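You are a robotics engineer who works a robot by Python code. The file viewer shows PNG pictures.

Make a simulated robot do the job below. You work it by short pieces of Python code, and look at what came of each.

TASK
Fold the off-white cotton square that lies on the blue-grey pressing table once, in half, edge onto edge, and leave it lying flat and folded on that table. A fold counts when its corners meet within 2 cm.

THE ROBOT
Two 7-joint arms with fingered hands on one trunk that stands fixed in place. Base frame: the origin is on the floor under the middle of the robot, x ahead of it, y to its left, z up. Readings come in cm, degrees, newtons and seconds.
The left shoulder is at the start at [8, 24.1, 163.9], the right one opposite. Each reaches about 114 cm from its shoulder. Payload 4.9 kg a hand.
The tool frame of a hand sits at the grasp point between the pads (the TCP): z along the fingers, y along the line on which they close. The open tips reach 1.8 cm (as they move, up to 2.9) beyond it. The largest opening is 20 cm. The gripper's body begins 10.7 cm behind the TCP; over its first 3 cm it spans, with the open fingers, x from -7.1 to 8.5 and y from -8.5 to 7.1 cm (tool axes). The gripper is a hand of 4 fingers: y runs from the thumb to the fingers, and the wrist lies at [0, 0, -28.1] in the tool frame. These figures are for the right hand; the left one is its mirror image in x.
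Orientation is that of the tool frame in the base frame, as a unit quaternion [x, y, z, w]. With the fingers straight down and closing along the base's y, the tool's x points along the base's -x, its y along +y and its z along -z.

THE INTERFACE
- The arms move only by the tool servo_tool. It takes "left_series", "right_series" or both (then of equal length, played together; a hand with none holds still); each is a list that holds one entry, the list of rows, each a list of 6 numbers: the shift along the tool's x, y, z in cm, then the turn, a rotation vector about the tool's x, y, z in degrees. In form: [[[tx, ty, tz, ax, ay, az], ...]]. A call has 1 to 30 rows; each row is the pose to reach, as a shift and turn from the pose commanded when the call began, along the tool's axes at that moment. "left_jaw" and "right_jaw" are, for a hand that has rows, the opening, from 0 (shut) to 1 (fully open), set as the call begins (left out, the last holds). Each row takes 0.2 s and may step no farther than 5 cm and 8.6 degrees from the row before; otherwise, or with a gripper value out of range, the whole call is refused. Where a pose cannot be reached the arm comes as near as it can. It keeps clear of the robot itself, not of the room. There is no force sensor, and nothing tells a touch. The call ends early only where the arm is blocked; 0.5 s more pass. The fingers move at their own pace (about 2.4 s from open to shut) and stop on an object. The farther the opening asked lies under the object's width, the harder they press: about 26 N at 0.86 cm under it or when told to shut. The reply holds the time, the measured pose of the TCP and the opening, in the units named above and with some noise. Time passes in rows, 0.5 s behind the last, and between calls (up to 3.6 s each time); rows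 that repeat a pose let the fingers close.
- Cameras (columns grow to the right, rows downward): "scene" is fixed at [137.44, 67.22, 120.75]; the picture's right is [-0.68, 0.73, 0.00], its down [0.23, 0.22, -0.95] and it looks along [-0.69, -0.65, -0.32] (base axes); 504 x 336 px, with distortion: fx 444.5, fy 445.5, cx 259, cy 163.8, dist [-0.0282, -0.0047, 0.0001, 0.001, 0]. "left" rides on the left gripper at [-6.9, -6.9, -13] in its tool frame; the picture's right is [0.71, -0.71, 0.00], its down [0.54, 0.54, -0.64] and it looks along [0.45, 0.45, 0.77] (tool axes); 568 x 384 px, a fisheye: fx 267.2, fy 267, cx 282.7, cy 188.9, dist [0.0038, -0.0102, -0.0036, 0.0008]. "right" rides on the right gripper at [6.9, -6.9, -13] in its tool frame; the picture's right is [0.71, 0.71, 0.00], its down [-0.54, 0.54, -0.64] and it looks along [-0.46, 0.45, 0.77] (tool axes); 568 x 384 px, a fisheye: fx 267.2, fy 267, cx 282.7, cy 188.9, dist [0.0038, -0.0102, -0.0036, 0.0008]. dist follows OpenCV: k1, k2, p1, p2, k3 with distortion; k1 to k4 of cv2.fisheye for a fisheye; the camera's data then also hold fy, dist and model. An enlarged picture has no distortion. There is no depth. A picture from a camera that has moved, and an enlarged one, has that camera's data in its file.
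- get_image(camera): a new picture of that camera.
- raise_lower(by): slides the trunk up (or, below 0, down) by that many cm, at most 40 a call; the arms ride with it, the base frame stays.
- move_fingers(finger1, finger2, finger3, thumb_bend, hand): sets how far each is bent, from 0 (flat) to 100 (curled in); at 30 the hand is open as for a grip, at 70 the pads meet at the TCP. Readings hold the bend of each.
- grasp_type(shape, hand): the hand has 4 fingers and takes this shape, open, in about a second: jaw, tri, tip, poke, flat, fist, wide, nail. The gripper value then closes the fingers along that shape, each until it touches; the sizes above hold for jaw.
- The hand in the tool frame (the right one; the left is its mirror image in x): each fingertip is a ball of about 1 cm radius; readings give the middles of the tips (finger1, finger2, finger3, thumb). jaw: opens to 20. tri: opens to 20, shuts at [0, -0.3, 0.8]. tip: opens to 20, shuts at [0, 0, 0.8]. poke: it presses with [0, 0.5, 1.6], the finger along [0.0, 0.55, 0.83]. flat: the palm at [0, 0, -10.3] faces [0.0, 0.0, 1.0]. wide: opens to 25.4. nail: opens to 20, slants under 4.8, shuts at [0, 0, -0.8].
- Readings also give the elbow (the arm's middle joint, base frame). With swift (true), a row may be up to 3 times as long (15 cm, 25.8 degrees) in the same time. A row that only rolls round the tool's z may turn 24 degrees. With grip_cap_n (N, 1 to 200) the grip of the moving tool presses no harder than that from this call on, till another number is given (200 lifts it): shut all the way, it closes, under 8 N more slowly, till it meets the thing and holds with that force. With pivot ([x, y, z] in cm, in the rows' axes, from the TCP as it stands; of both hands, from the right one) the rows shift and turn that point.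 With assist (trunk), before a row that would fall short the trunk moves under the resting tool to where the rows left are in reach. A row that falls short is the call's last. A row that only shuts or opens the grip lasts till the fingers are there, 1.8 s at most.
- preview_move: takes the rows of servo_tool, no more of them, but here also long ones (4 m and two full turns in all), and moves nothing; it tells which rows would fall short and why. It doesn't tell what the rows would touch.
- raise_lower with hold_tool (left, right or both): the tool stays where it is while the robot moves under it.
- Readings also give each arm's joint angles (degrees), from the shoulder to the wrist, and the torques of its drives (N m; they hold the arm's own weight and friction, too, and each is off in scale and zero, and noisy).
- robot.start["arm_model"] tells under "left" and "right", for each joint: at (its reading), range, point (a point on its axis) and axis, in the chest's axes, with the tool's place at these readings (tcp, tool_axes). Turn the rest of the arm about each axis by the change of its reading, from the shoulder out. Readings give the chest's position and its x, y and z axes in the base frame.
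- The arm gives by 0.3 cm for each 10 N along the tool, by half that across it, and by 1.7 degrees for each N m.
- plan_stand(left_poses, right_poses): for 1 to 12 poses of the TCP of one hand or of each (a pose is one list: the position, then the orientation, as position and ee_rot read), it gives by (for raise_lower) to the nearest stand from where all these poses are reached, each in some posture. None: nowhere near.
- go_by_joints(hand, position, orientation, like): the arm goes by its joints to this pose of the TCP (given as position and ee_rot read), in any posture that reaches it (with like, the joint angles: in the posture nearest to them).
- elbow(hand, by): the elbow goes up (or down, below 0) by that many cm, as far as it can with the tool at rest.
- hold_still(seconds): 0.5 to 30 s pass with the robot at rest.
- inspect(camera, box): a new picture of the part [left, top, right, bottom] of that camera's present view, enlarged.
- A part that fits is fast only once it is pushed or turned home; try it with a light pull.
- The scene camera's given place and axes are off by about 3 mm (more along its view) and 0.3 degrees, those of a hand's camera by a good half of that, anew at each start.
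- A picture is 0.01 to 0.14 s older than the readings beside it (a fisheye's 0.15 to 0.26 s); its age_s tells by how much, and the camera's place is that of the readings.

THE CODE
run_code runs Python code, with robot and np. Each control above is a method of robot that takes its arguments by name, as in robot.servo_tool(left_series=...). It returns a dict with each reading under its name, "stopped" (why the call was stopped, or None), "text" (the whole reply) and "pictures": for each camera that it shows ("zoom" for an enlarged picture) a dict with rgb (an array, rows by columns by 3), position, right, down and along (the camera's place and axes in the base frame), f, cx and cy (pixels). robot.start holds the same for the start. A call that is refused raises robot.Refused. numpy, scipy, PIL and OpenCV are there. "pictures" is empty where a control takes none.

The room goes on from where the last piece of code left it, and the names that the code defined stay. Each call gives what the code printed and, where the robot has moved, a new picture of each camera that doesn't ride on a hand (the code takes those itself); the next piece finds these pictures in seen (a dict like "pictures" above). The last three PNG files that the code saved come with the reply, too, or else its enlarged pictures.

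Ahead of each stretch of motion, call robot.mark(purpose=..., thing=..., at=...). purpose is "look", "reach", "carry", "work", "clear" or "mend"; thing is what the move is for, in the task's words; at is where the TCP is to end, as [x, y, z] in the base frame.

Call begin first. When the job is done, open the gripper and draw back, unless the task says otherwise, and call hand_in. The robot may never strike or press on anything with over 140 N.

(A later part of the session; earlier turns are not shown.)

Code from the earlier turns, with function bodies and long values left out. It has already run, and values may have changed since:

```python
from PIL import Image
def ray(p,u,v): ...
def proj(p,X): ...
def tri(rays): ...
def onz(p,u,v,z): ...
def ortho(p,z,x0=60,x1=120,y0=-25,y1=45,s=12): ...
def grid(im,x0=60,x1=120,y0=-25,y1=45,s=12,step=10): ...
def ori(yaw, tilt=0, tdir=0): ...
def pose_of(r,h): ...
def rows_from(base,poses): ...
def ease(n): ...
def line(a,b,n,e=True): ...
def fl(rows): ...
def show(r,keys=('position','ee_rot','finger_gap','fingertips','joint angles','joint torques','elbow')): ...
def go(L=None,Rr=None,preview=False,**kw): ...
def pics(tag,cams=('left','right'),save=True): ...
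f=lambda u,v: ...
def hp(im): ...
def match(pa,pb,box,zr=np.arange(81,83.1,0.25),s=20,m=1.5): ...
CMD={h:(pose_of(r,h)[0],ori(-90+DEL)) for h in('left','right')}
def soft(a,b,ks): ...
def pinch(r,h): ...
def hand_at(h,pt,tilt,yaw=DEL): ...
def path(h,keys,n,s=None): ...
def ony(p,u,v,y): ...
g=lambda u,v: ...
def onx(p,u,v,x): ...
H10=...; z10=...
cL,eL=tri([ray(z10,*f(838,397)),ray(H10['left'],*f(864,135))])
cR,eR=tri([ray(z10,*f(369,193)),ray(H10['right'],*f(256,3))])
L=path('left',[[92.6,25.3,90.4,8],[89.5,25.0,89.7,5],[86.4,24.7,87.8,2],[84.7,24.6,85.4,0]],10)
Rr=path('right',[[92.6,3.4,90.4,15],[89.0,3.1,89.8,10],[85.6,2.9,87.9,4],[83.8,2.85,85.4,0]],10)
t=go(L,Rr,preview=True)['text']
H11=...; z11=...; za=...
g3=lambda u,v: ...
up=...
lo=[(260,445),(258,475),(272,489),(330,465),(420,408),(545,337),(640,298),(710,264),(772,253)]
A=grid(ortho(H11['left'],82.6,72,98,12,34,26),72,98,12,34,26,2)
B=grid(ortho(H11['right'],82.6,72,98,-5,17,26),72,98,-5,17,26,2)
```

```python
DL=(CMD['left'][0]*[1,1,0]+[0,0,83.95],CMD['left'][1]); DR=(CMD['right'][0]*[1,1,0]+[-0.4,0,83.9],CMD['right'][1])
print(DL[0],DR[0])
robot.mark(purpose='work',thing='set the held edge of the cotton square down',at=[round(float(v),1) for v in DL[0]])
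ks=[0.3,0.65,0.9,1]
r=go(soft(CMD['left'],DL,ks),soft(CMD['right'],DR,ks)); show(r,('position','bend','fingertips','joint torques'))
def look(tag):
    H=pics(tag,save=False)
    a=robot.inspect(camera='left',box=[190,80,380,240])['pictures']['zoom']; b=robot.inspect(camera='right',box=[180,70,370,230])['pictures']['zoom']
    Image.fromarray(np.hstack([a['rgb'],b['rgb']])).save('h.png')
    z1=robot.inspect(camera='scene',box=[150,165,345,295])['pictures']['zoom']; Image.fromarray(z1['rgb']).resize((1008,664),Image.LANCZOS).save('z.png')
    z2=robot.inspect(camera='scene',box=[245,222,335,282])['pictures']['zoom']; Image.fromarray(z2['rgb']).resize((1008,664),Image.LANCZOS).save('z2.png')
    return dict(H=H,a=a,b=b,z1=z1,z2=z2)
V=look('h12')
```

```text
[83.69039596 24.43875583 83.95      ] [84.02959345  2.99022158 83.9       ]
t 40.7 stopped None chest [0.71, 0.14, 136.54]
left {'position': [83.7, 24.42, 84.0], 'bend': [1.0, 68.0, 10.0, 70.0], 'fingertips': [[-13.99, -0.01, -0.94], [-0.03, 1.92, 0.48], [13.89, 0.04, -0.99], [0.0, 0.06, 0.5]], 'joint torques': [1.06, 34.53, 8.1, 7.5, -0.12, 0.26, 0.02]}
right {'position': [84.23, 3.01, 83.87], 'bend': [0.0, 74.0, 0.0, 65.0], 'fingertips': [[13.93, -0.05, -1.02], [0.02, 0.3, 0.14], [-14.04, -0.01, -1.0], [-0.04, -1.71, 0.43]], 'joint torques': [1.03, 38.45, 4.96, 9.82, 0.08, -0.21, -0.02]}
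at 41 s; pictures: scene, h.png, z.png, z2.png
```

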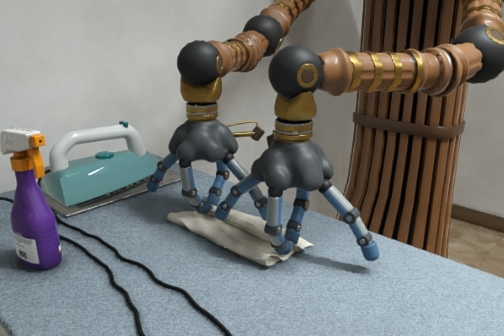

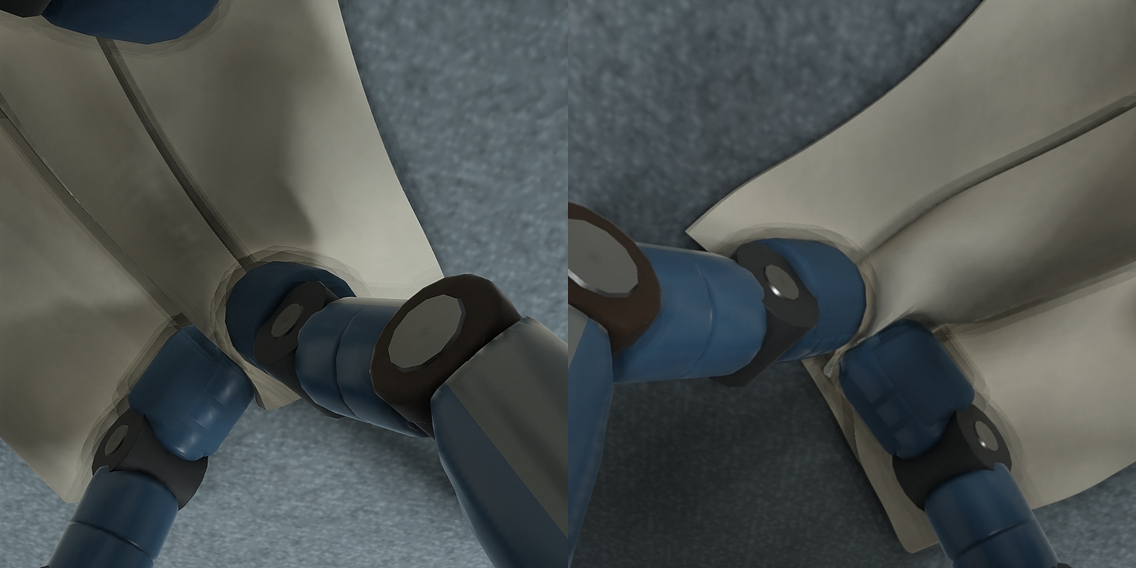

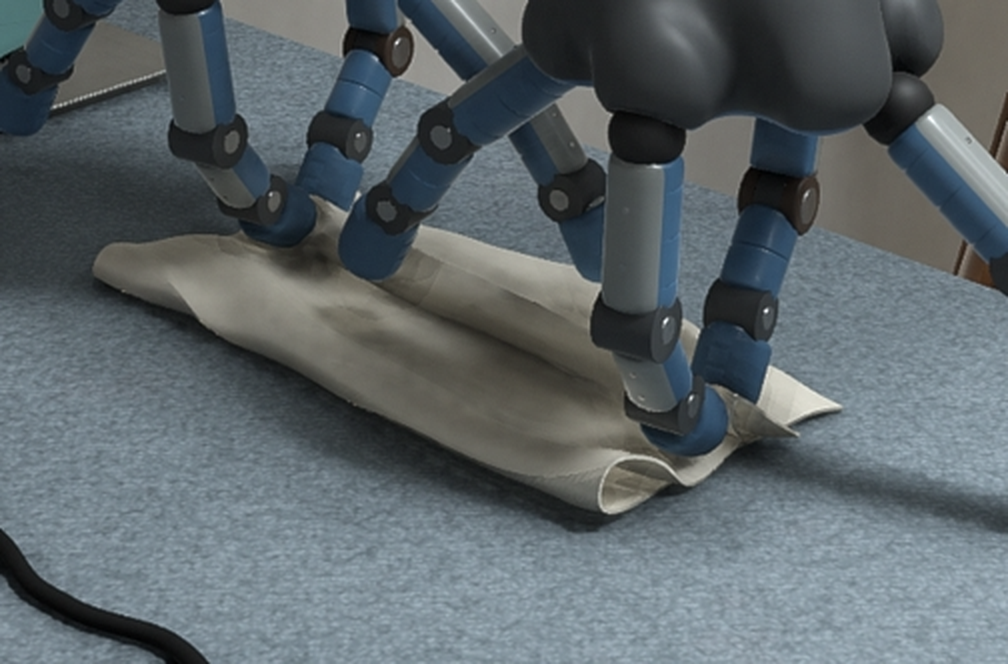

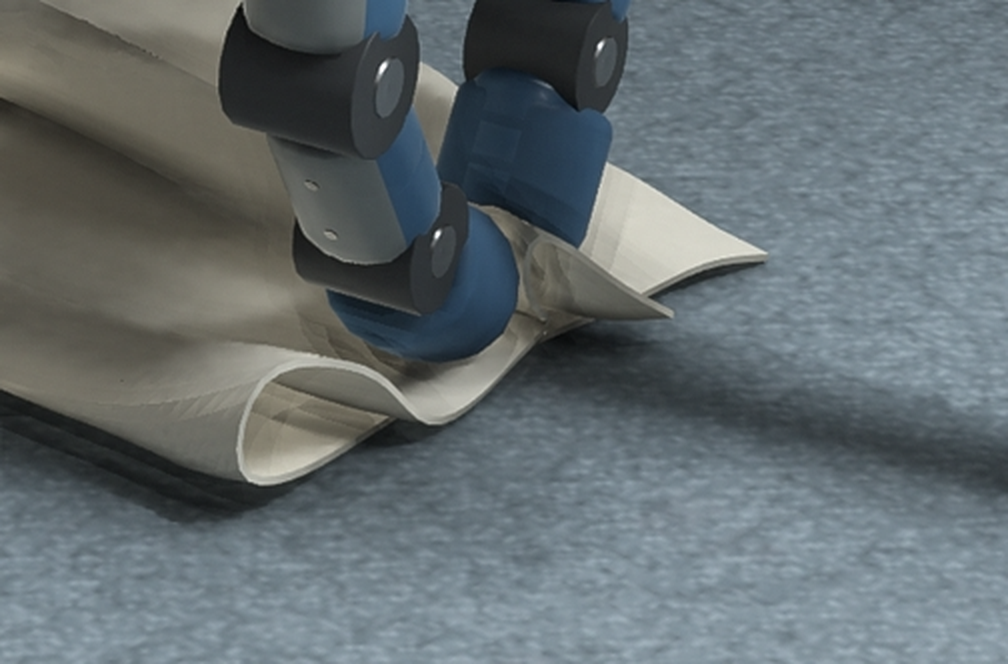

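```python
robot.mark(purpose='work',thing='smooth out the pleat at the edge of the cotton square',at=[round(float(v),1) for v in DL[0]])
r=robot.move_fingers(finger2=66,thumb_bend=53,hand='left'); show(r,('position','bend','fingertips','joint torques'))
r=robot.move_fingers(finger2=69,thumb_bend=51,hand='right'); show(r,('position','bend','fingertips','joint torques'))
V=look('h13')
```

```text
t 42.0 stopped None chest [0.72, 0.14, 136.54]
left {'position': [83.82, 24.4, 83.85], 'bend': [1.0, 68.0, 10.0, 66.0], 'fingertips': [[-13.99, -0.01, -0.94], [-0.03, 1.67, 0.69], [13.89, 0.04, -0.99], [-0.04, -1.75, 0.7]], 'joint torques': [-0.25, 33.09, 7.52, 7.55, 0.26, -0.15, -0.01]}
right {'position': [84.21, 2.96, 83.86], 'bend': [0.0, 74.0, 0.0, 65.0], 'fingertips': [[13.93, -0.05, -1.02], [0.02, 0.3, 0.14], [-14.04, -0.01, -1.0], [-0.04, -1.71, 0.43]], 'joint torques': [0.04, 39.83, 5.18, 9.29, 0.24, -0.08, -0.08]}
t 43.4 stopped None chest [0.7, 0.13, 136.54]
left {'position': [83.81, 24.4, 83.86], 'bend': [1.0, 68.0, 10.0, 54.0], 'fingertips': [[-13.99, -0.01, -0.94], [-0.03, 1.67, 0.69], [13.89, 0.04, -0.99], [0.03, -5.08, 0.78]], 'joint torques': [0.15, 33.58, 7.65, 7.24, 0.33, -0.21, 0.04]}
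right {'position': [84.3, 2.94, 83.97], 'bend': [0.0, 71.0, 0.0, 55.0], 'fingertips': [[13.93, -0.05, -1.02], [0.12, 0.8, 0.61], [-14.04, -0.01, -1.0], [0.03, -4.52, 0.7]], 'joint torques': [-0.22, 38.84, 4.92, 9.46, 0.21, 0.05, -0.12]}
at 44 s; pictures: scene, h.png, z.png, z2.png
```

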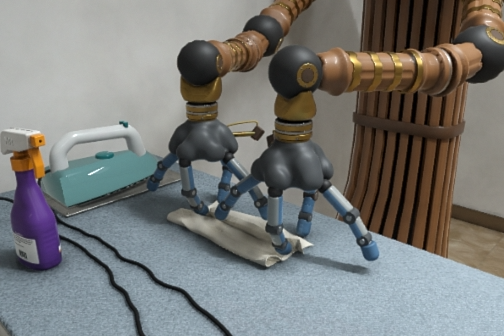

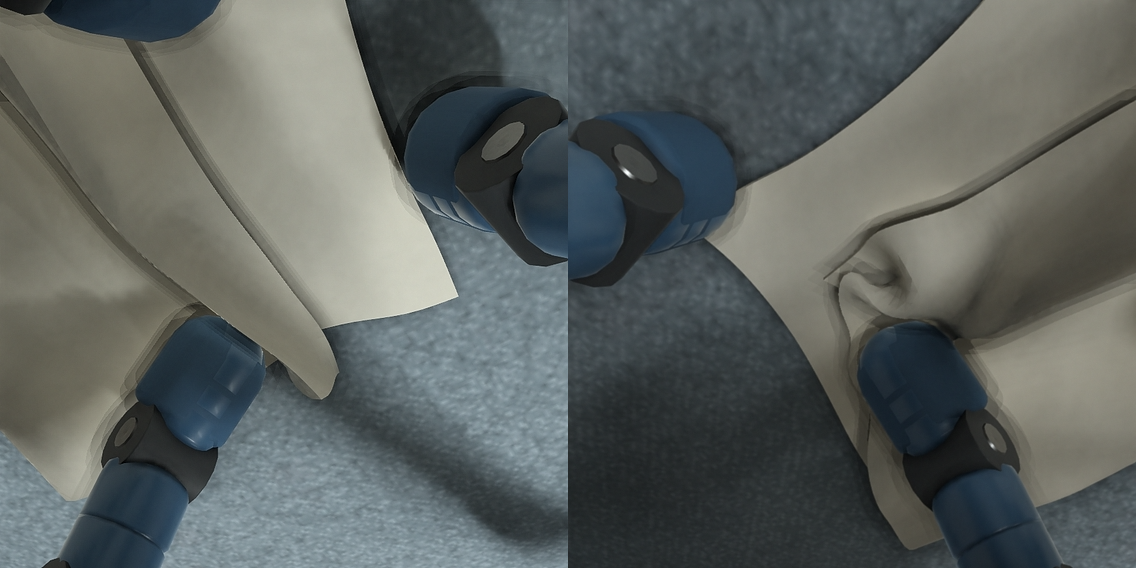

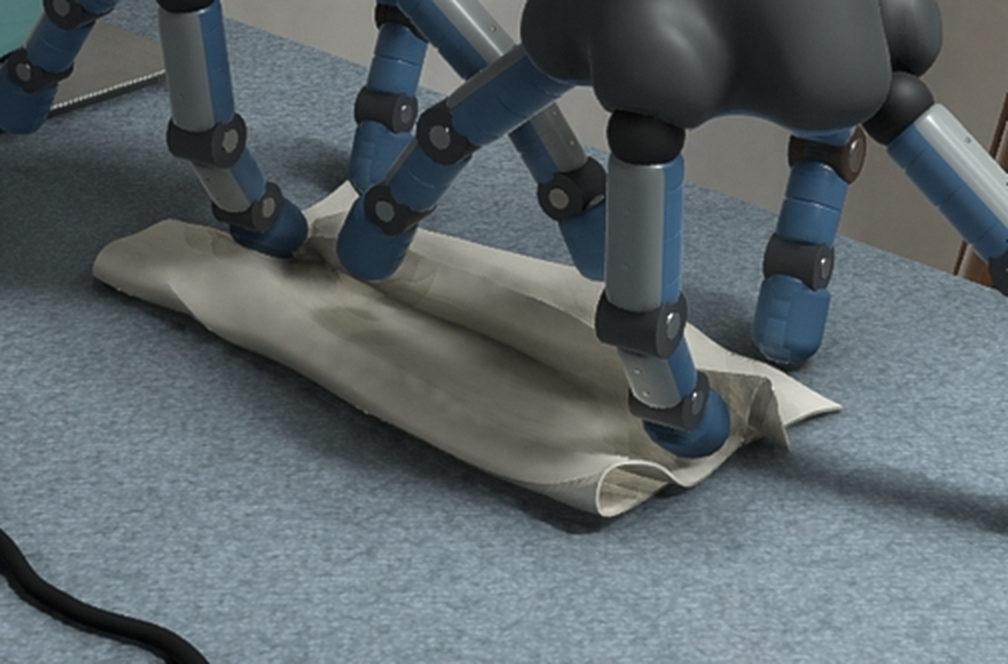

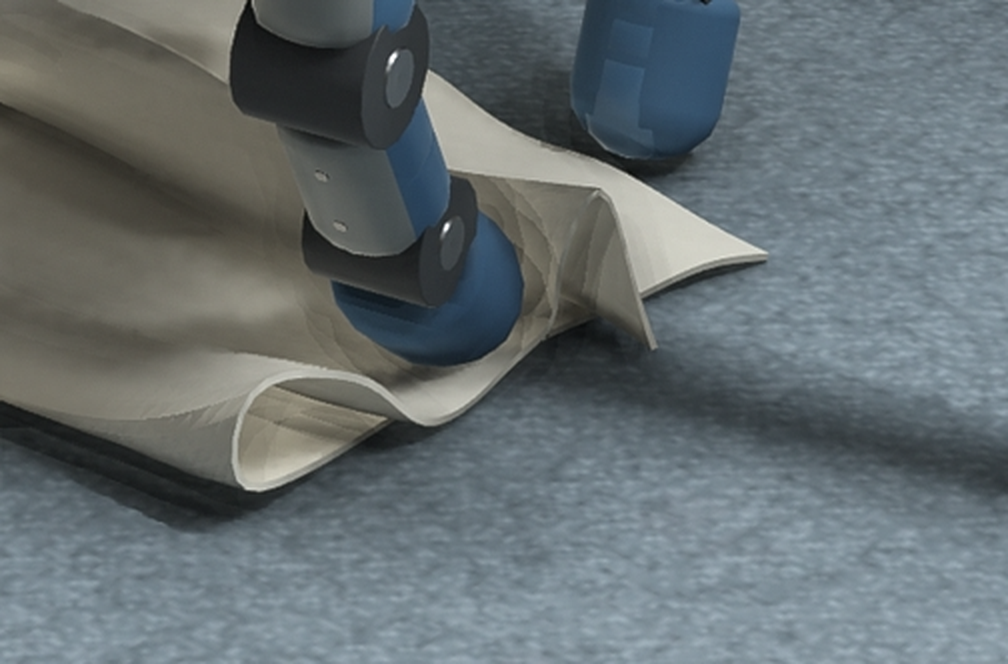

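```python
H=pics('h14',save=False)
a=robot.inspect(camera='left',box=[220,130,340,230])['pictures']['zoom']; b=robot.inspect(camera='right',box=[225,100,335,210])['pictures']['zoom']
Image.fromarray(np.hstack([a['rgb'],b['rgb']])).resize((1704,852),Image.LANCZOS).save('h.png')
zb=robot.inspect(camera='scene',box=[160,185,250,245])['pictures']['zoom']; Image.fromarray(zb['rgb']).resize((1008,664),Image.LANCZOS).save('z.png')
A=grid(ortho(H['left'],82.6,72,98,12,34,26),72,98,12,34,26,2);B=grid(ortho(H['right'],82.6,72,98,-5,17,26),72,98,-5,17,26,2)
Image.fromarray(np.hstack([A,B])).save('a.png')
```

```text
at 44 s; pictures: h.png, z.png, a.png
```

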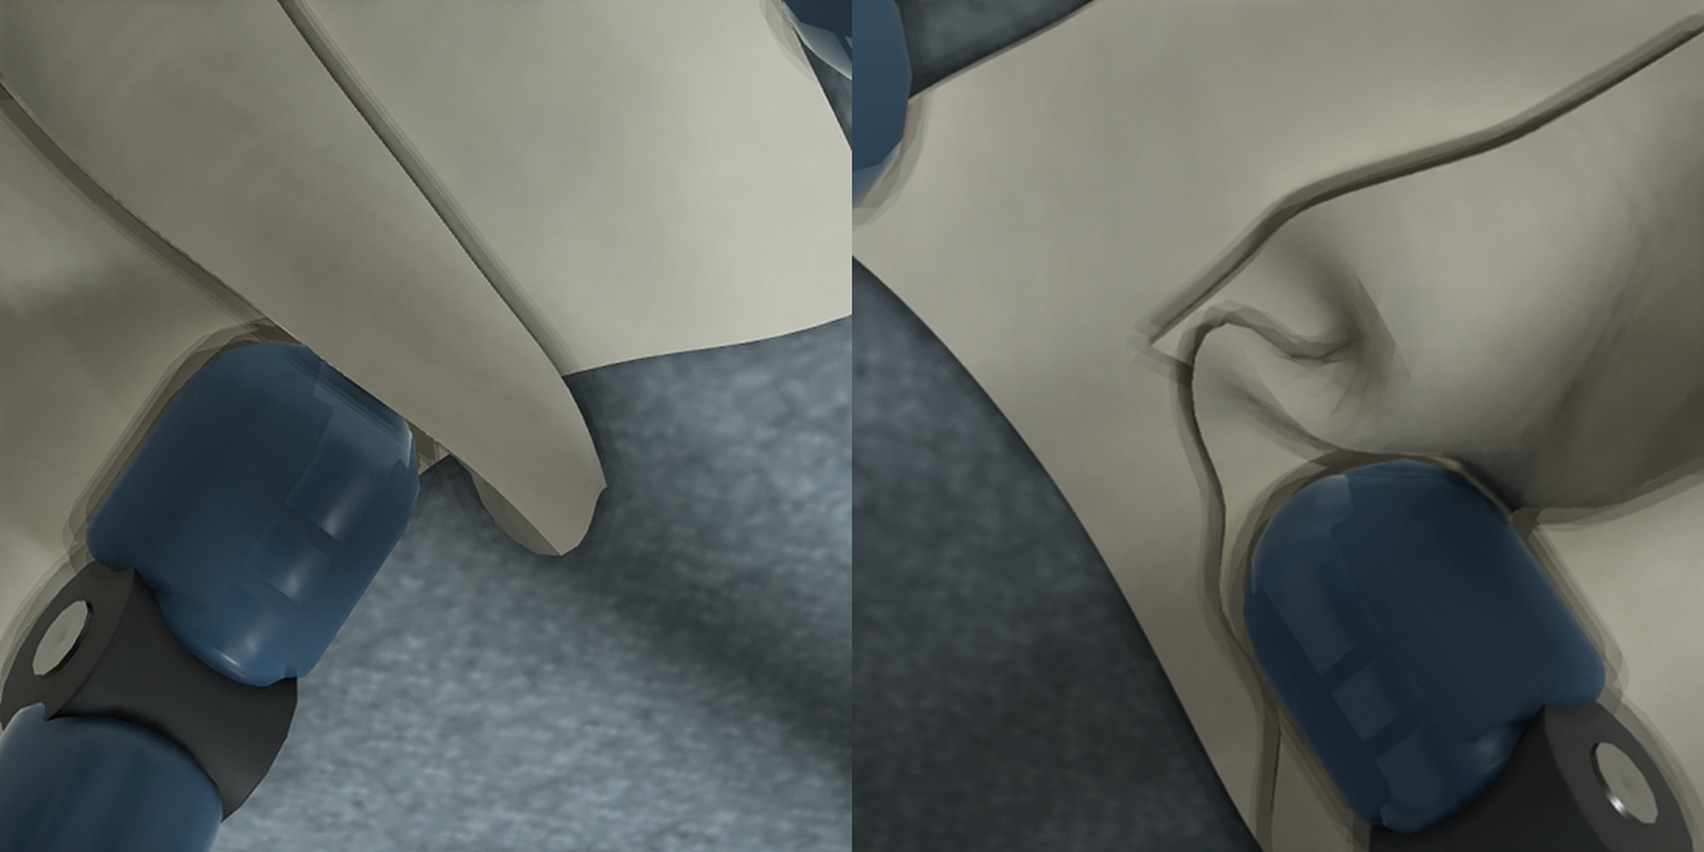

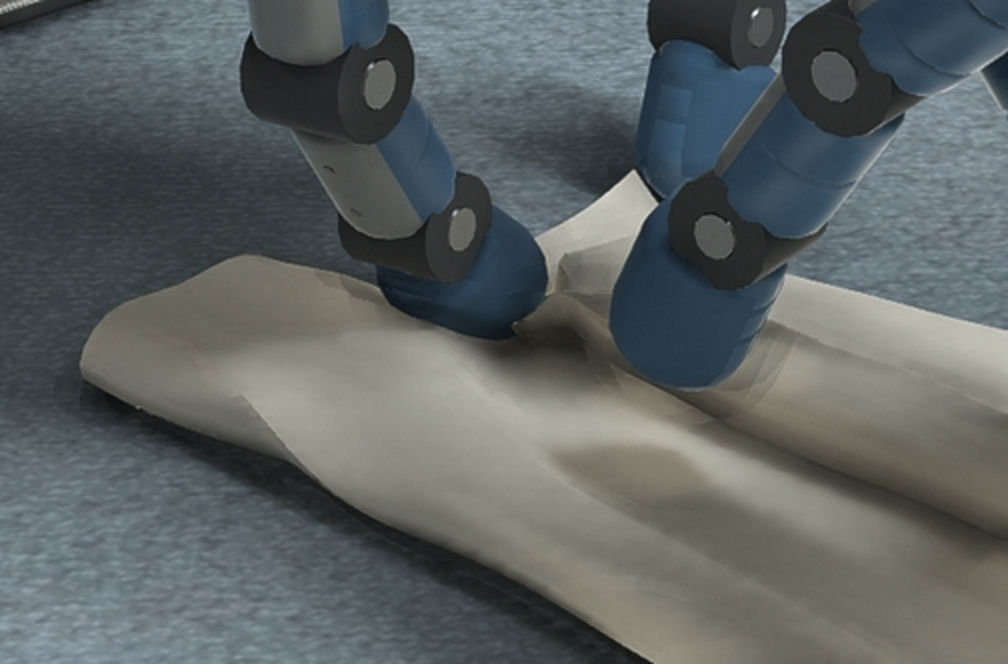

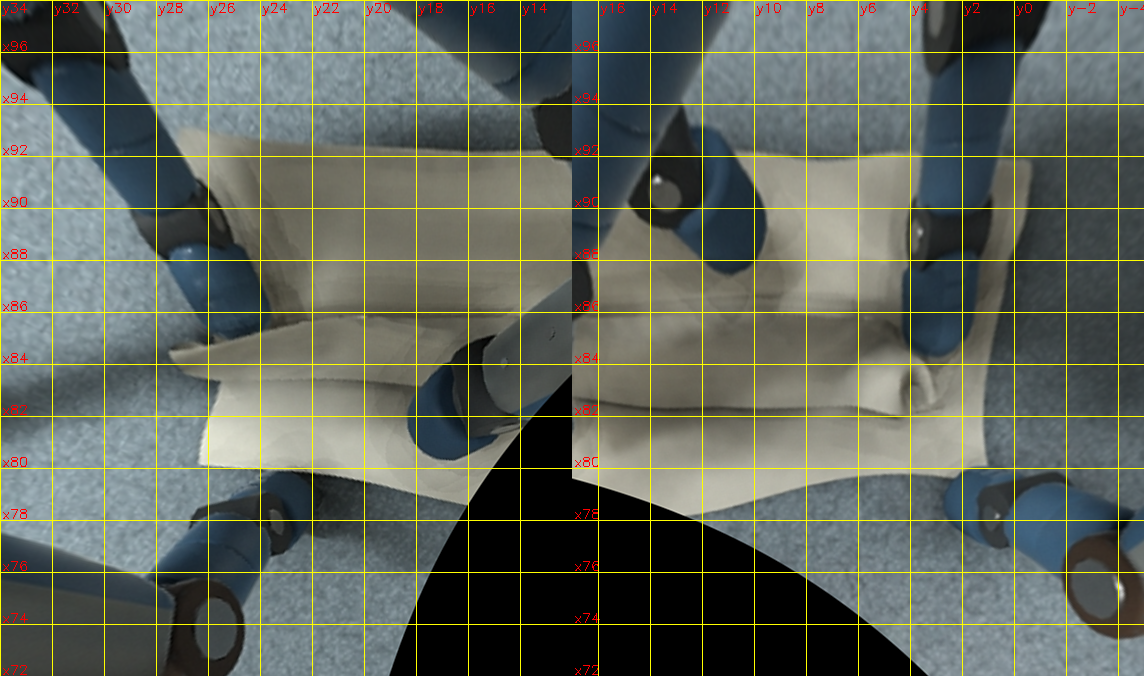

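```python
UL=(np.array([84.6,24.4,87.6]),CMD['left'][1]); UR=(np.array([84.6,3.8,87.6]),CMD['right'][1])
robot.mark(purpose='mend',thing='standing pleat at the edge of the cotton square',at=[84.6,24.4,87.6])
def up_path(a,b,n=5):
    s=ease(n); return [(a[0]+(b[0]-a[0])*np.array([k**3,k**3,k]),b[1]) for k in s]
r=go(up_path(CMD['left'],UL),up_path(CMD['right'],UR),left_jaw=0.12,right_jaw=0.12); show(r,('position','finger_gap','bend','fingertips','joint torques'))
V=look('h15')
```

```text
t 45.9 stopped None chest [0.81, 0.21, 136.59]
left {'position': [84.66, 24.46, 87.58], 'finger_gap': 2.29, 'bend': [0.0, 66.0, 0.0, 66.0], 'fingertips': [[-14.25, -0.06, -0.98], [0.03, 2.1, 0.66], [14.62, 0.02, -1.28], [0.04, -2.09, 0.72]], 'joint torques': [0.15, 37.92, 9.25, 8.82, 0.15, 0.01, -0.11]}
right {'position': [84.63, 3.7, 87.41], 'finger_gap': 2.34, 'bend': [0.0, 65.0, 0.0, 65.0], 'fingertips': [[14.57, 0.04, -1.29], [0.06, 2.11, 0.74], [-14.58, -0.03, -1.32], [-0.02, -2.23, 0.77]], 'joint torques': [0.13, 41.09, 5.88, 10.34, 0.21, -0.03, -0.06]}
at 46 s; pictures: scene, h.png, z.png, z2.png
```

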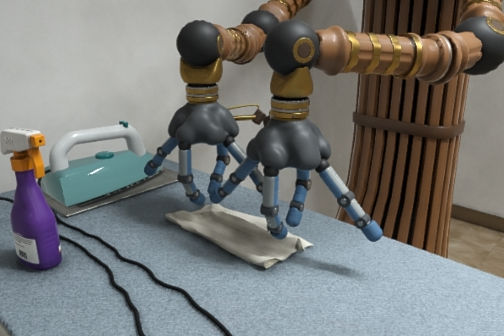

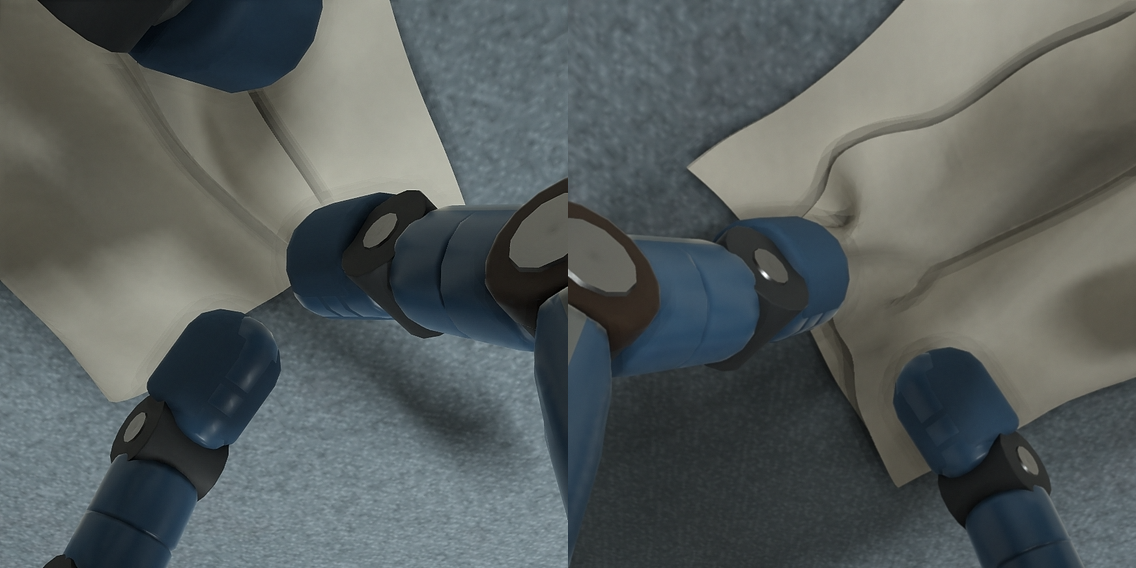

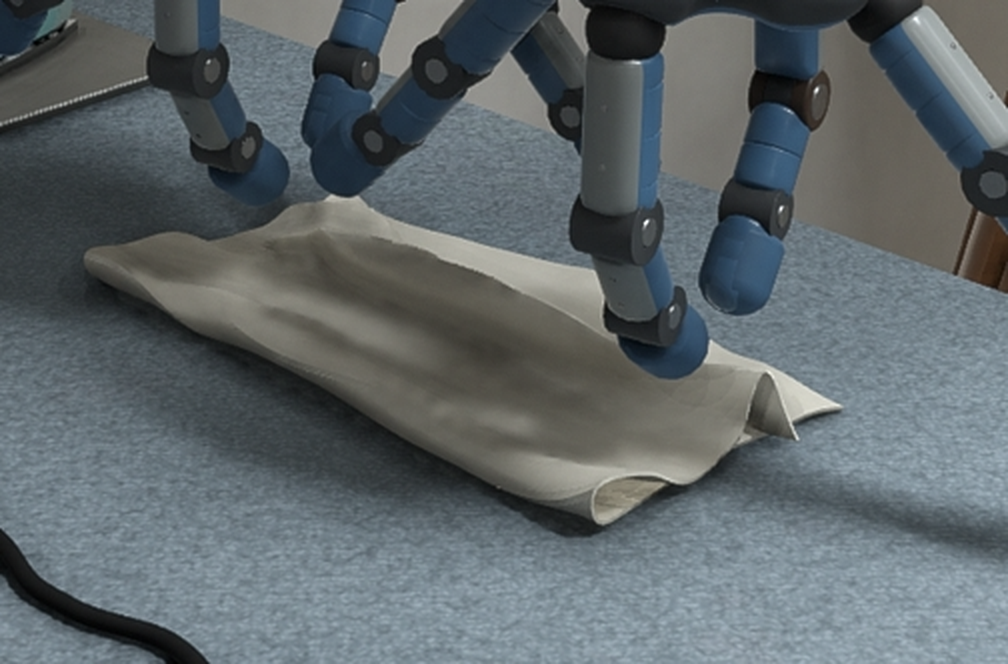

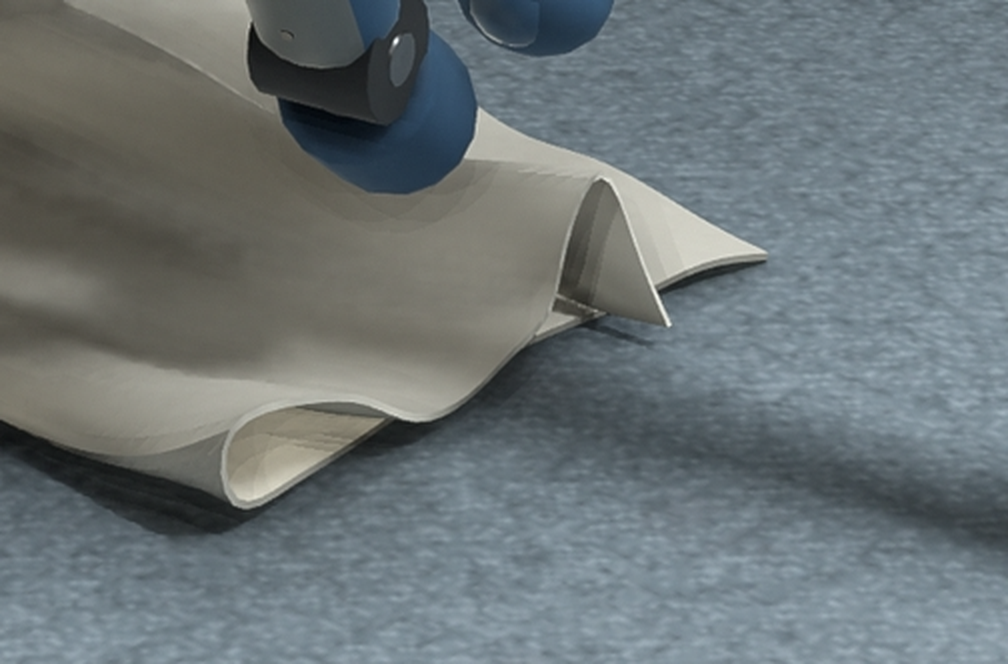

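```python
z2_=V['z2']
for y in (26.5,27,27.5): print(y,[ony(z2_,*f(*q),y).round(1).tolist() for q in [(669,324),(603,178),(560,280),(530,345),(430,420),(225,465)]])
# crest at y=24: scene silhouette against left camera silhouette
for y in (24.5,):
    print('crest scene',ony(z2_,*f(490,162),y), ony(z2_,*f(530,168),25.3))
for z in (84,84.5,85): print('crest left cam',z,[onz(V['a'],*q,z).round(1).tolist() for q in [(280,250),(230,205),(170,130),(125,55)]])
print('edge left cam',[onz(V['a'],*q,82.6).round(1).tolist() for q in [(320,198),(285,150),(252,95)]])
print('edge right cam',[onz(V['b'],q[0]-568,q[1],82.6).round(1).tolist() for q in [(808,215),(830,155),(870,135),(925,122),(1020,70),(1130,12)]])
for z in (83.5,84,84.5): print('crest right cam',z,[onz(V['b'],q[0]-568,q[1],z).round(1).tolist() for q in [(895,300),(925,268),(1000,232),(1130,172),(850,222)]])
for x in (83,84,85): print('crest scene',x,[onx(V['z1'],*f(*q),x).round(1).tolist() for q in [(320,232),(400,245),(480,272),(560,310),(700,363),(310,203)]])
A=grid(ortho(V['H']['left'],82.6,72,98,12,34,26),72,98,12,34,26,2);B=grid(ortho(V['H']['right'],82.6,72,98,-5,17,26),72,98,-5,17,26,2)
Image.fromarray(np.hstack([A,B])).save('a.png')
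zb=robot.inspect(camera='scene',box=[160,185,250,245])['pictures']['zoom']; Image.fromarray(zb['rgb']).resize((1008,664),Image.LANCZOS).save('z.png')
```

```text
26.5 [[82.3, 26.5, 82.2], [84.1, 26.5, 85.4], [85.1, 26.5, 84.1], [85.8, 26.5, 83.3], [88.1, 26.5, 83.0], [92.6, 26.5, 84.2]]
27 [[83.0, 27.0, 82.7], [84.8, 27.0, 85.9], [85.8, 27.0, 84.6], [86.4, 27.0, 83.7], [88.7, 27.0, 83.5], [93.2, 27.0, 84.7]]
27.5 [[83.7, 27.5, 83.1], [85.4, 27.5, 86.3], [86.4, 27.5, 85.0], [87.1, 27.5, 84.2], [89.4, 27.5, 83.9], [93.7, 27.5, 85.1]]
crest scene [84.39354097 24.5        85.09679905] [84.40980039 25.3        85.28761596]
crest left cam 84 [[84.7, 24.3, 84.0], [85.1, 22.6, 84.0], [85.2, 20.3, 84.0], [85.0, 18.4, 84.0]]
crest left cam 84.5 [[84.6, 24.1, 84.5], [84.9, 22.4, 84.5], [85.0, 20.2, 84.5], [84.9, 18.4, 84.5]]
crest left cam 85 [[84.4, 23.8, 85.0], [84.8, 22.2, 85.0], [84.9, 20.0, 85.0], [84.7, 18.3, 85.0]]
edge left cam [[83.4, 24.2, 82.6], [83.5, 22.6, 82.6], [83.5, 21.0, 82.6]]
edge right cam [[82.4, 3.0, 82.6], [81.4, 4.5, 82.6], [81.5, 5.6, 82.6], [82.0, 6.9, 82.6], [82.1, 9.4, 82.6], [82.3, 12.0, 82.6]]
crest right cam 83.5 [[85.4, 3.9, 83.5], [85.0, 5.1, 83.5], [85.1, 7.3, 83.5], [85.4, 10.6, 83.5], [82.8, 4.1, 83.5]]
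crest right cam 84 [[85.2, 4.1, 84.0], [84.7, 5.2, 84.0], [84.9, 7.3, 84.0], [85.1, 10.6, 84.0], [82.6, 4.3, 84.0]]
crest right cam 84.5 [[84.9, 4.2, 84.5], [84.5, 5.3, 84.5], [84.6, 7.4, 84.5], [84.8, 10.5, 84.5], [82.4, 4.4, 84.5]]
crest scene 83 [[83.0, 2.8, 82.7], [83.0, 7.5, 83.7], [83.0, 11.9, 83.9], [83.0, 16.1, 83.8], [83.0, 22.7, 84.0], [83.0, 2.2, 83.8]]
crest scene 84 [[84.0, 3.9, 83.4], [84.0, 8.6, 84.3], [84.0, 13.0, 84.6], [84.0, 17.0, 84.4], [84.0, 23.5, 84.7], [84.0, 3.4, 84.5]]
crest scene 85 [[85.0, 5.1, 84.1], [85.0, 9.7, 85.0], [85.0, 14.0, 85.3], [85.0, 17.9, 85.1], [85.0, 24.3, 85.3], [85.0, 4.6, 85.2]]
at 46 s; pictures: a.png, z.png
```

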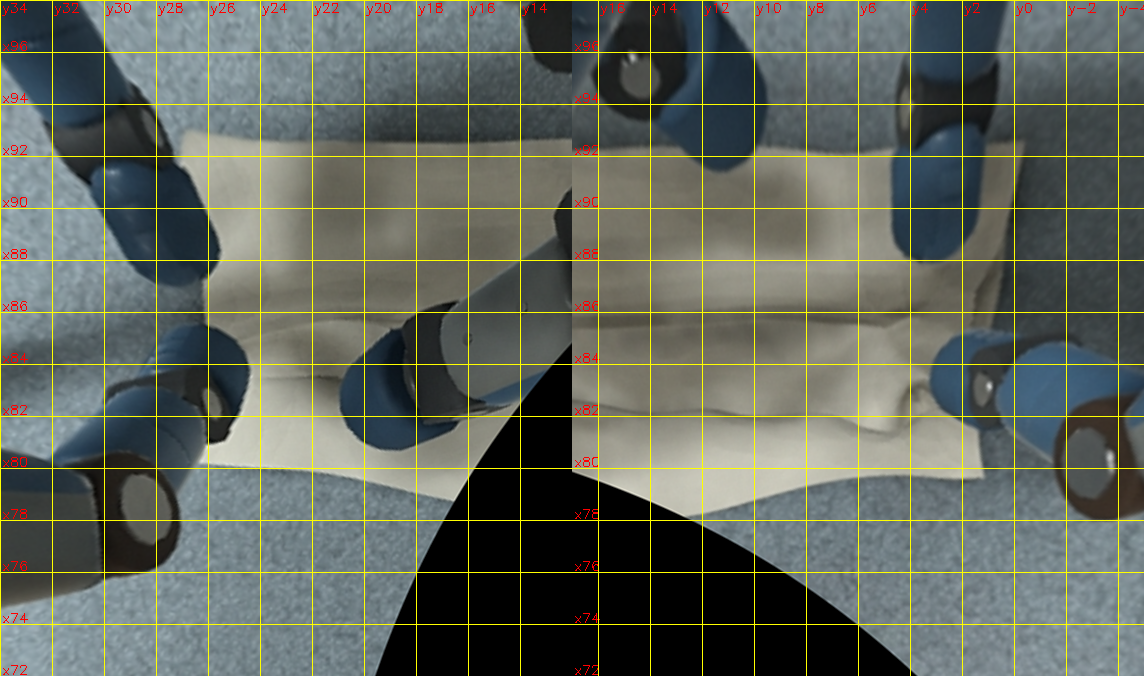

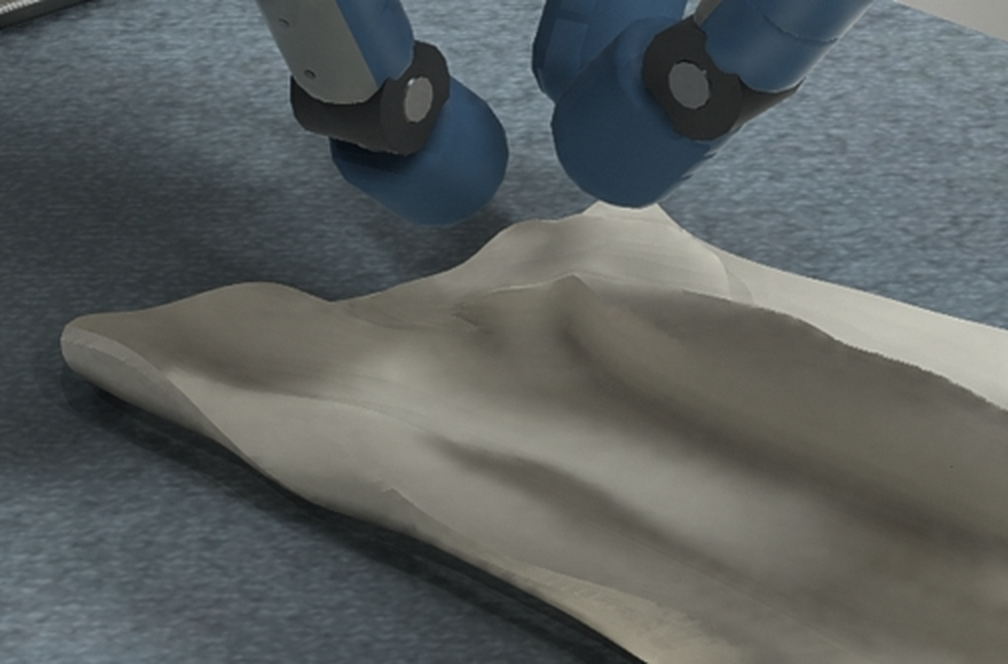

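```python
robot.mark(purpose='mend',thing='standing pleat at the edge of the cotton square',at=[86.7,24.9,83.5])
r=robot.move_fingers(finger2=56,thumb_bend=67,hand='right'); show(r,('position','bend','fingertips'))
def tip_at(pt,yaw,off):
    Q=ori(-90+yaw); return (np.array(pt,float)-Q.apply(off),Q)
thL=np.array([0,-2.1,0.72]); thR=np.array([0,-1.75,0.75])
L=[tip_at(p,13,thL) for p in [(82.7,24.2,86.3),(82.9,24.35,85.4),(83.3,24.4,84.7),(83.9,24.4,84.1),(84.4,24.4,83.5),(84.65,24.4,83.05),(84.7,24.4,82.8)]]
Rr=[tip_at(p,y,thR) for p,y in [((82.4,3.6,86.3),15),((82.0,4.0,85.6),19),((81.9,4.2,84.9),23),((82.0,4.3,84.2),25),((82.2,4.35,83.55),25),((82.3,4.4,83.05),25),((82.3,4.4,82.8),25)]]
print(L[-1][0],Rr[-1][0])
print(go(L,Rr,preview=True)['text'])
```

```text
t 47.2 stopped None chest [0.81, 0.21, 136.59]
left {'position': [84.65, 24.41, 87.55], 'bend': [0.0, 65.0, 0.0, 65.0], 'fingertips': [[-14.53, 0.01, -1.25], [0.01, 2.25, 0.82], [14.62, 0.02, -1.28], [-0.03, -2.17, 0.79]]}
right {'position': [84.63, 3.7, 87.41], 'bend': [0.0, 61.0, 0.0, 67.0], 'fingertips': [[14.57, 0.04, -1.29], [0.01, 3.42, 0.86], [-14.58, -0.03, -1.32], [0.02, -1.65, 0.8]]}
[86.74617714 24.87239721 83.52      ] [83.88603863  5.13958196 83.55      ]
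every row is in reach
left fingertips at the last pose, as now bent (base frame): [[90.1, 10.7, 84.7], [89.0, 25.4, 82.6], [83.6, 39.1, 84.7], [84.7, 24.4, 82.6]]
right fingertips at the last pose, as now bent (base frame): [[77.8, 18.3, 84.7], [87.1, 6.5, 82.6], [90.2, -8.2, 84.7], [82.4, 4.3, 82.6]]
at 47 s; pictures: scene
```

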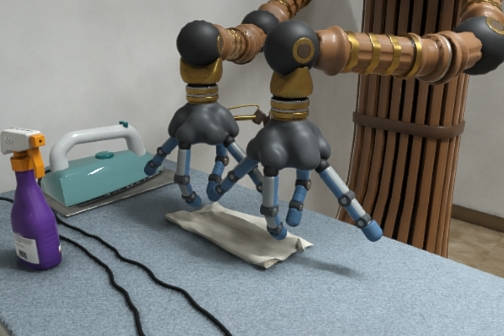

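```python
L[-1]=(L[-1][0]+[0,0,0.08],L[-1][1]); Rr[-1]=(Rr[-1][0]+[0,0,0.08],Rr[-1][1])
r=go(L,Rr); show(r,('position','bend','fingertips','joint torques'))
V=look('h16')
```

```text
t 49.1 stopped None chest [0.57, 0.1, 136.53]
left {'position': [86.68, 24.87, 84.08], 'bend': [0.0, 66.0, 0.0, 65.0], 'fingertips': [[-14.53, 0.01, -1.25], [0.03, 2.04, 0.77], [14.62, 0.02, -1.28], [-0.03, -2.17, 0.79]], 'joint torques': [0.45, 33.87, 6.05, 5.86, -0.74, 1.16, -0.07]}
right {'position': [83.92, 5.03, 83.95], 'bend': [0.0, 57.0, 0.0, 67.0], 'fingertips': [[14.57, 0.04, -1.29], [0.01, 4.33, 0.74], [-14.58, -0.03, -1.32], [-0.08, -1.58, 0.82]], 'joint torques': [0.55, 32.26, 4.06, 7.01, 0.0, 1.09, -0.08]}
at 49 s; pictures: scene, h.png, z.png, z2.png
```

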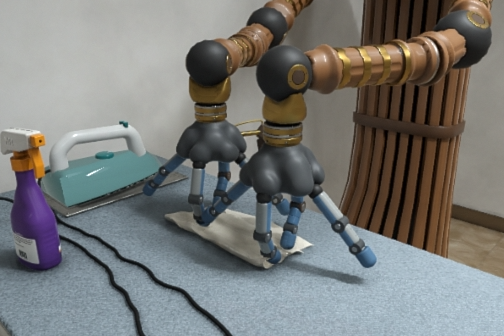

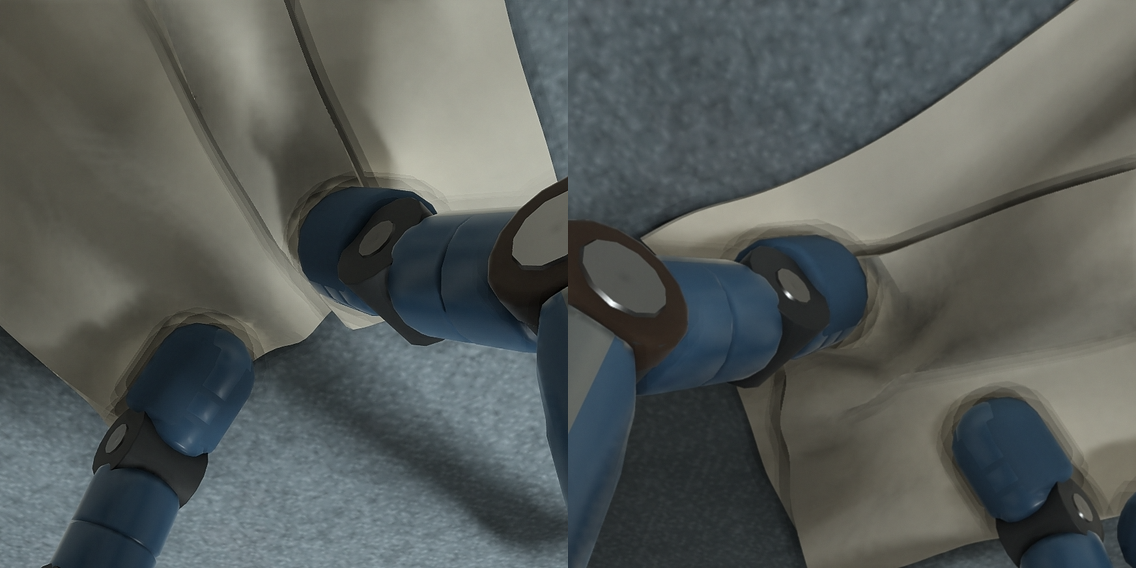

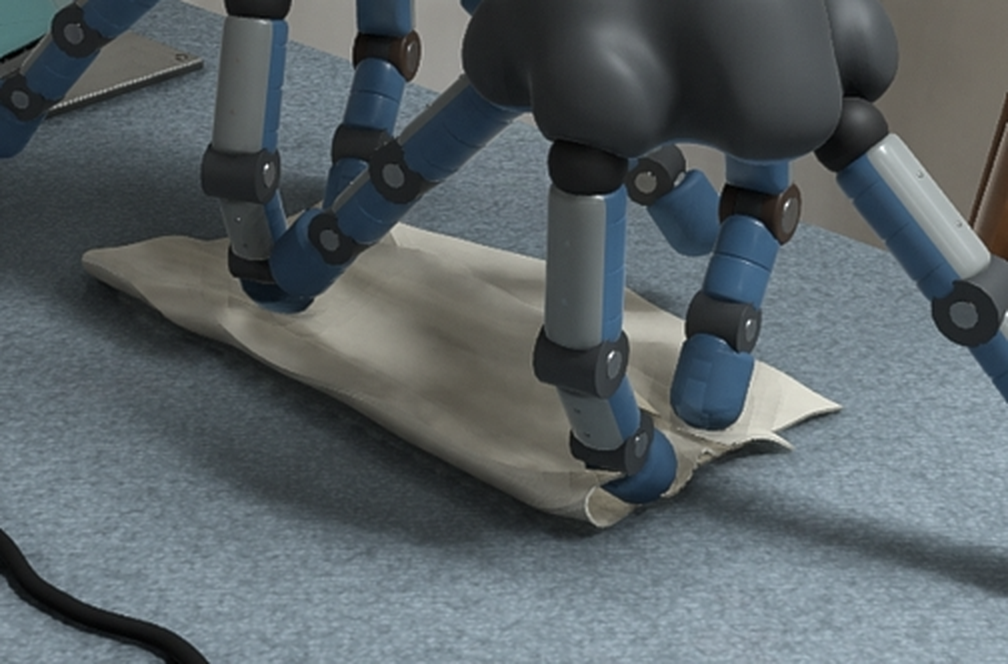

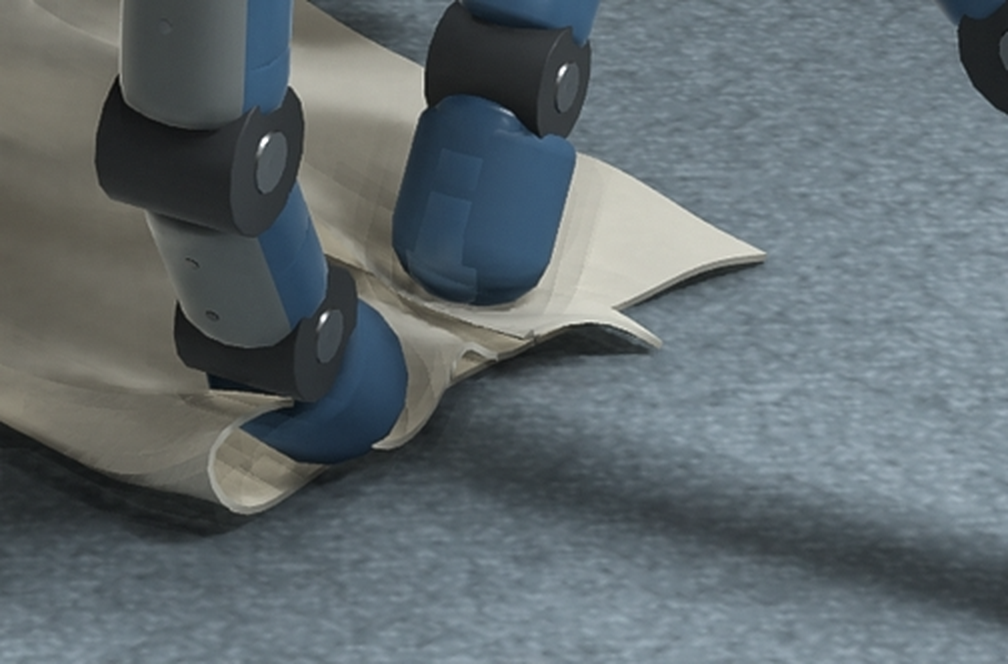

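```python
robot.mark(purpose='mend',thing='stroke the upper edge of the cotton square onto the lower edge',at=[86.7,24.9,84.0])
r=robot.move_fingers(thumb_bend=50,hand='left'); show(r,('position','bend','fingertips','joint torques'))
r=robot.move_fingers(thumb_bend=56,hand='right'); show(r,('position','bend','fingertips','joint torques'))
V=look('h17')
```

```text
t 50.4 stopped None chest [0.56, 0.21, 136.75]
left {'position': [86.97, 24.99, 84.03], 'bend': [0.0, 67.0, 0.0, 56.0], 'fingertips': [[-14.53, 0.01, -1.25], [-0.03, 1.91, 0.77], [14.62, 0.02, -1.28], [0.03, -4.19, 0.53]], 'joint torques': [0.02, 33.94, 6.3, 6.5, 0.18, -0.21, -0.04]}
right {'position': [84.09, 5.16, 83.99], 'bend': [0.0, 57.0, 0.0, 67.0], 'fingertips': [[14.57, 0.04, -1.29], [0.01, 4.16, 0.67], [-14.58, -0.03, -1.32], [0.03, -1.46, 0.7]], 'joint torques': [0.26, 32.57, 4.44, 7.38, 0.05, 0.72, 0.01]}
t 51.9 stopped None chest [0.69, 0.2, 136.6]
left {'position': [86.97, 24.97, 84.05], 'bend': [0.0, 67.0, 0.0, 51.0], 'fingertips': [[-14.53, 0.01, -1.25], [-0.03, 1.91, 0.77], [14.62, 0.02, -1.28], [0.0, -5.6, 0.69]], 'joint torques': [0.23, 33.64, 6.0, 6.67, 0.13, -0.22, -0.02]}
right {'position': [83.99, 5.18, 83.82], 'bend': [0.0, 58.0, 0.0, 59.0], 'fingertips': [[14.57, 0.04, -1.29], [0.01, 4.12, 0.67], [-14.58, -0.03, -1.32], [-0.02, -3.35, 0.63]], 'joint torques': [0.53, 32.87, 4.34, 5.99, 0.03, -0.67, -0.07]}
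at 52 s; pictures: scene, h.png, z.png, z2.png
```

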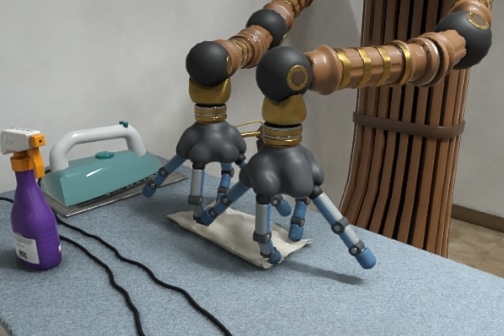

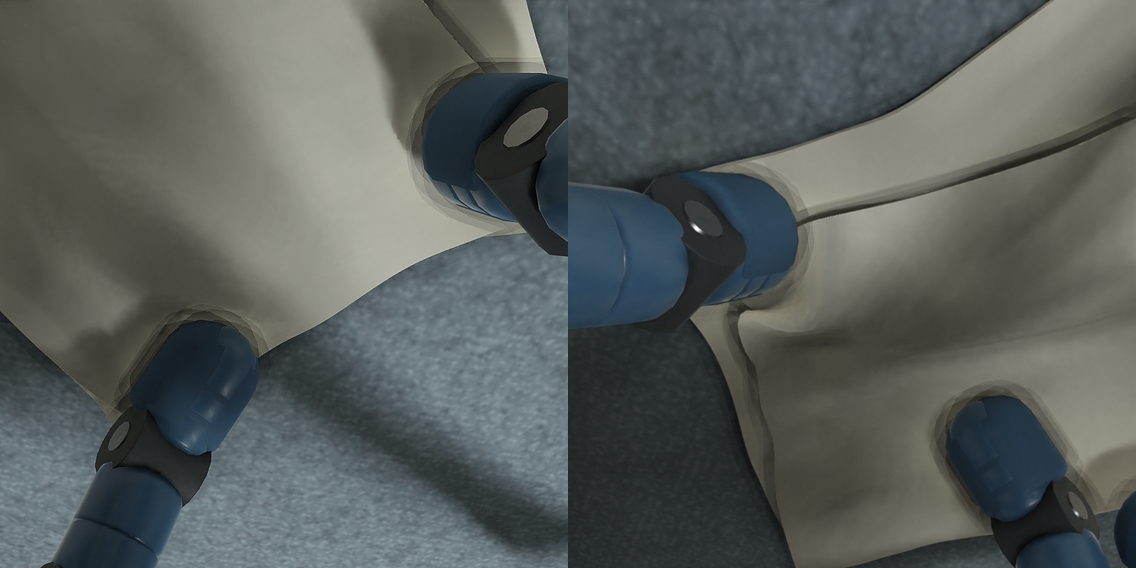

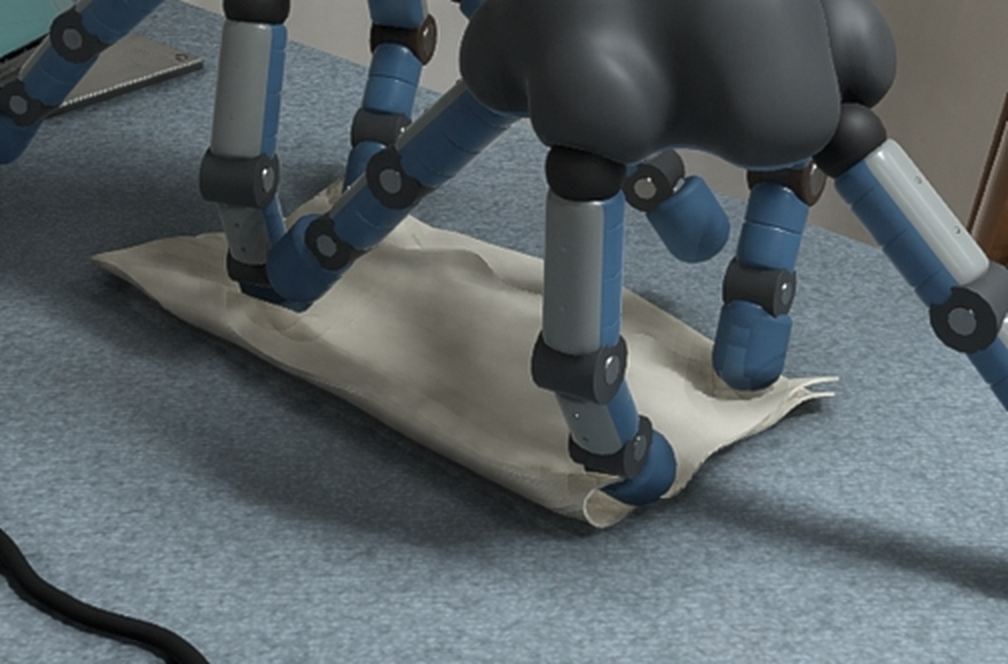

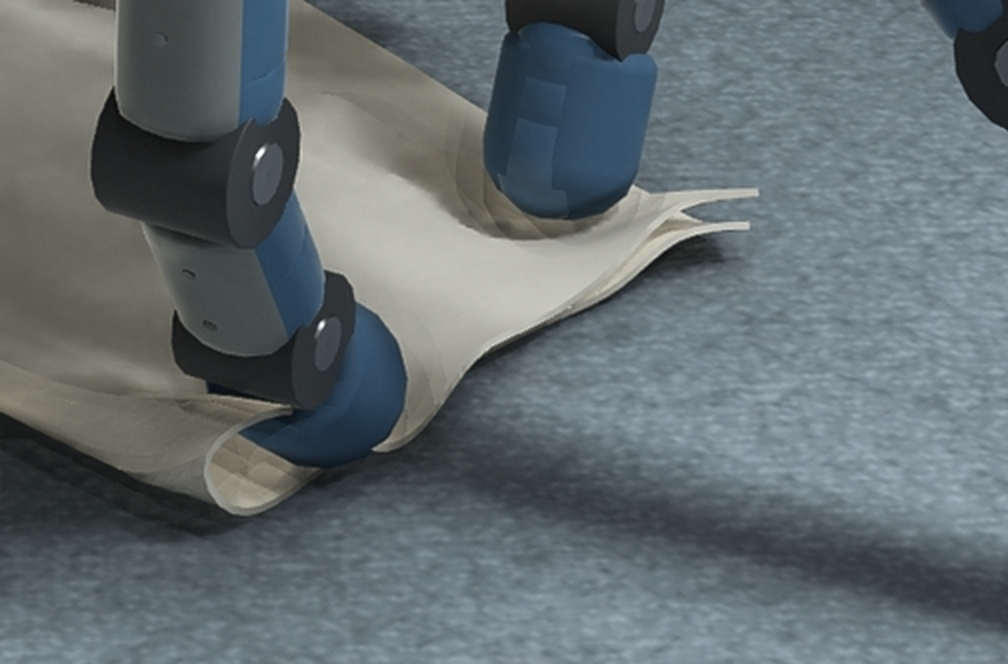

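```python
H=pics('h18',save=False)
A=grid(ortho(H['left'],82.6,72,98,12,34,26),72,98,12,34,26,2);B=grid(ortho(H['right'],82.6,72,98,-5,17,26),72,98,-5,17,26,2)
Image.fromarray(np.hstack([A,B])).save('a.png')
zb=robot.inspect(camera='scene',box=[160,185,250,245])['pictures']['zoom']; Image.fromarray(zb['rgb']).resize((1008,664),Image.LANCZOS).save('z.png')
b=robot.inspect(camera='right',box=[195,95,305,205])['pictures']['zoom']; Image.fromarray(b['rgb']).resize((852,852),Image.LANCZOS).save('h.png')
```

```text
at 52 s; pictures: a.png, z.png, h.png
```

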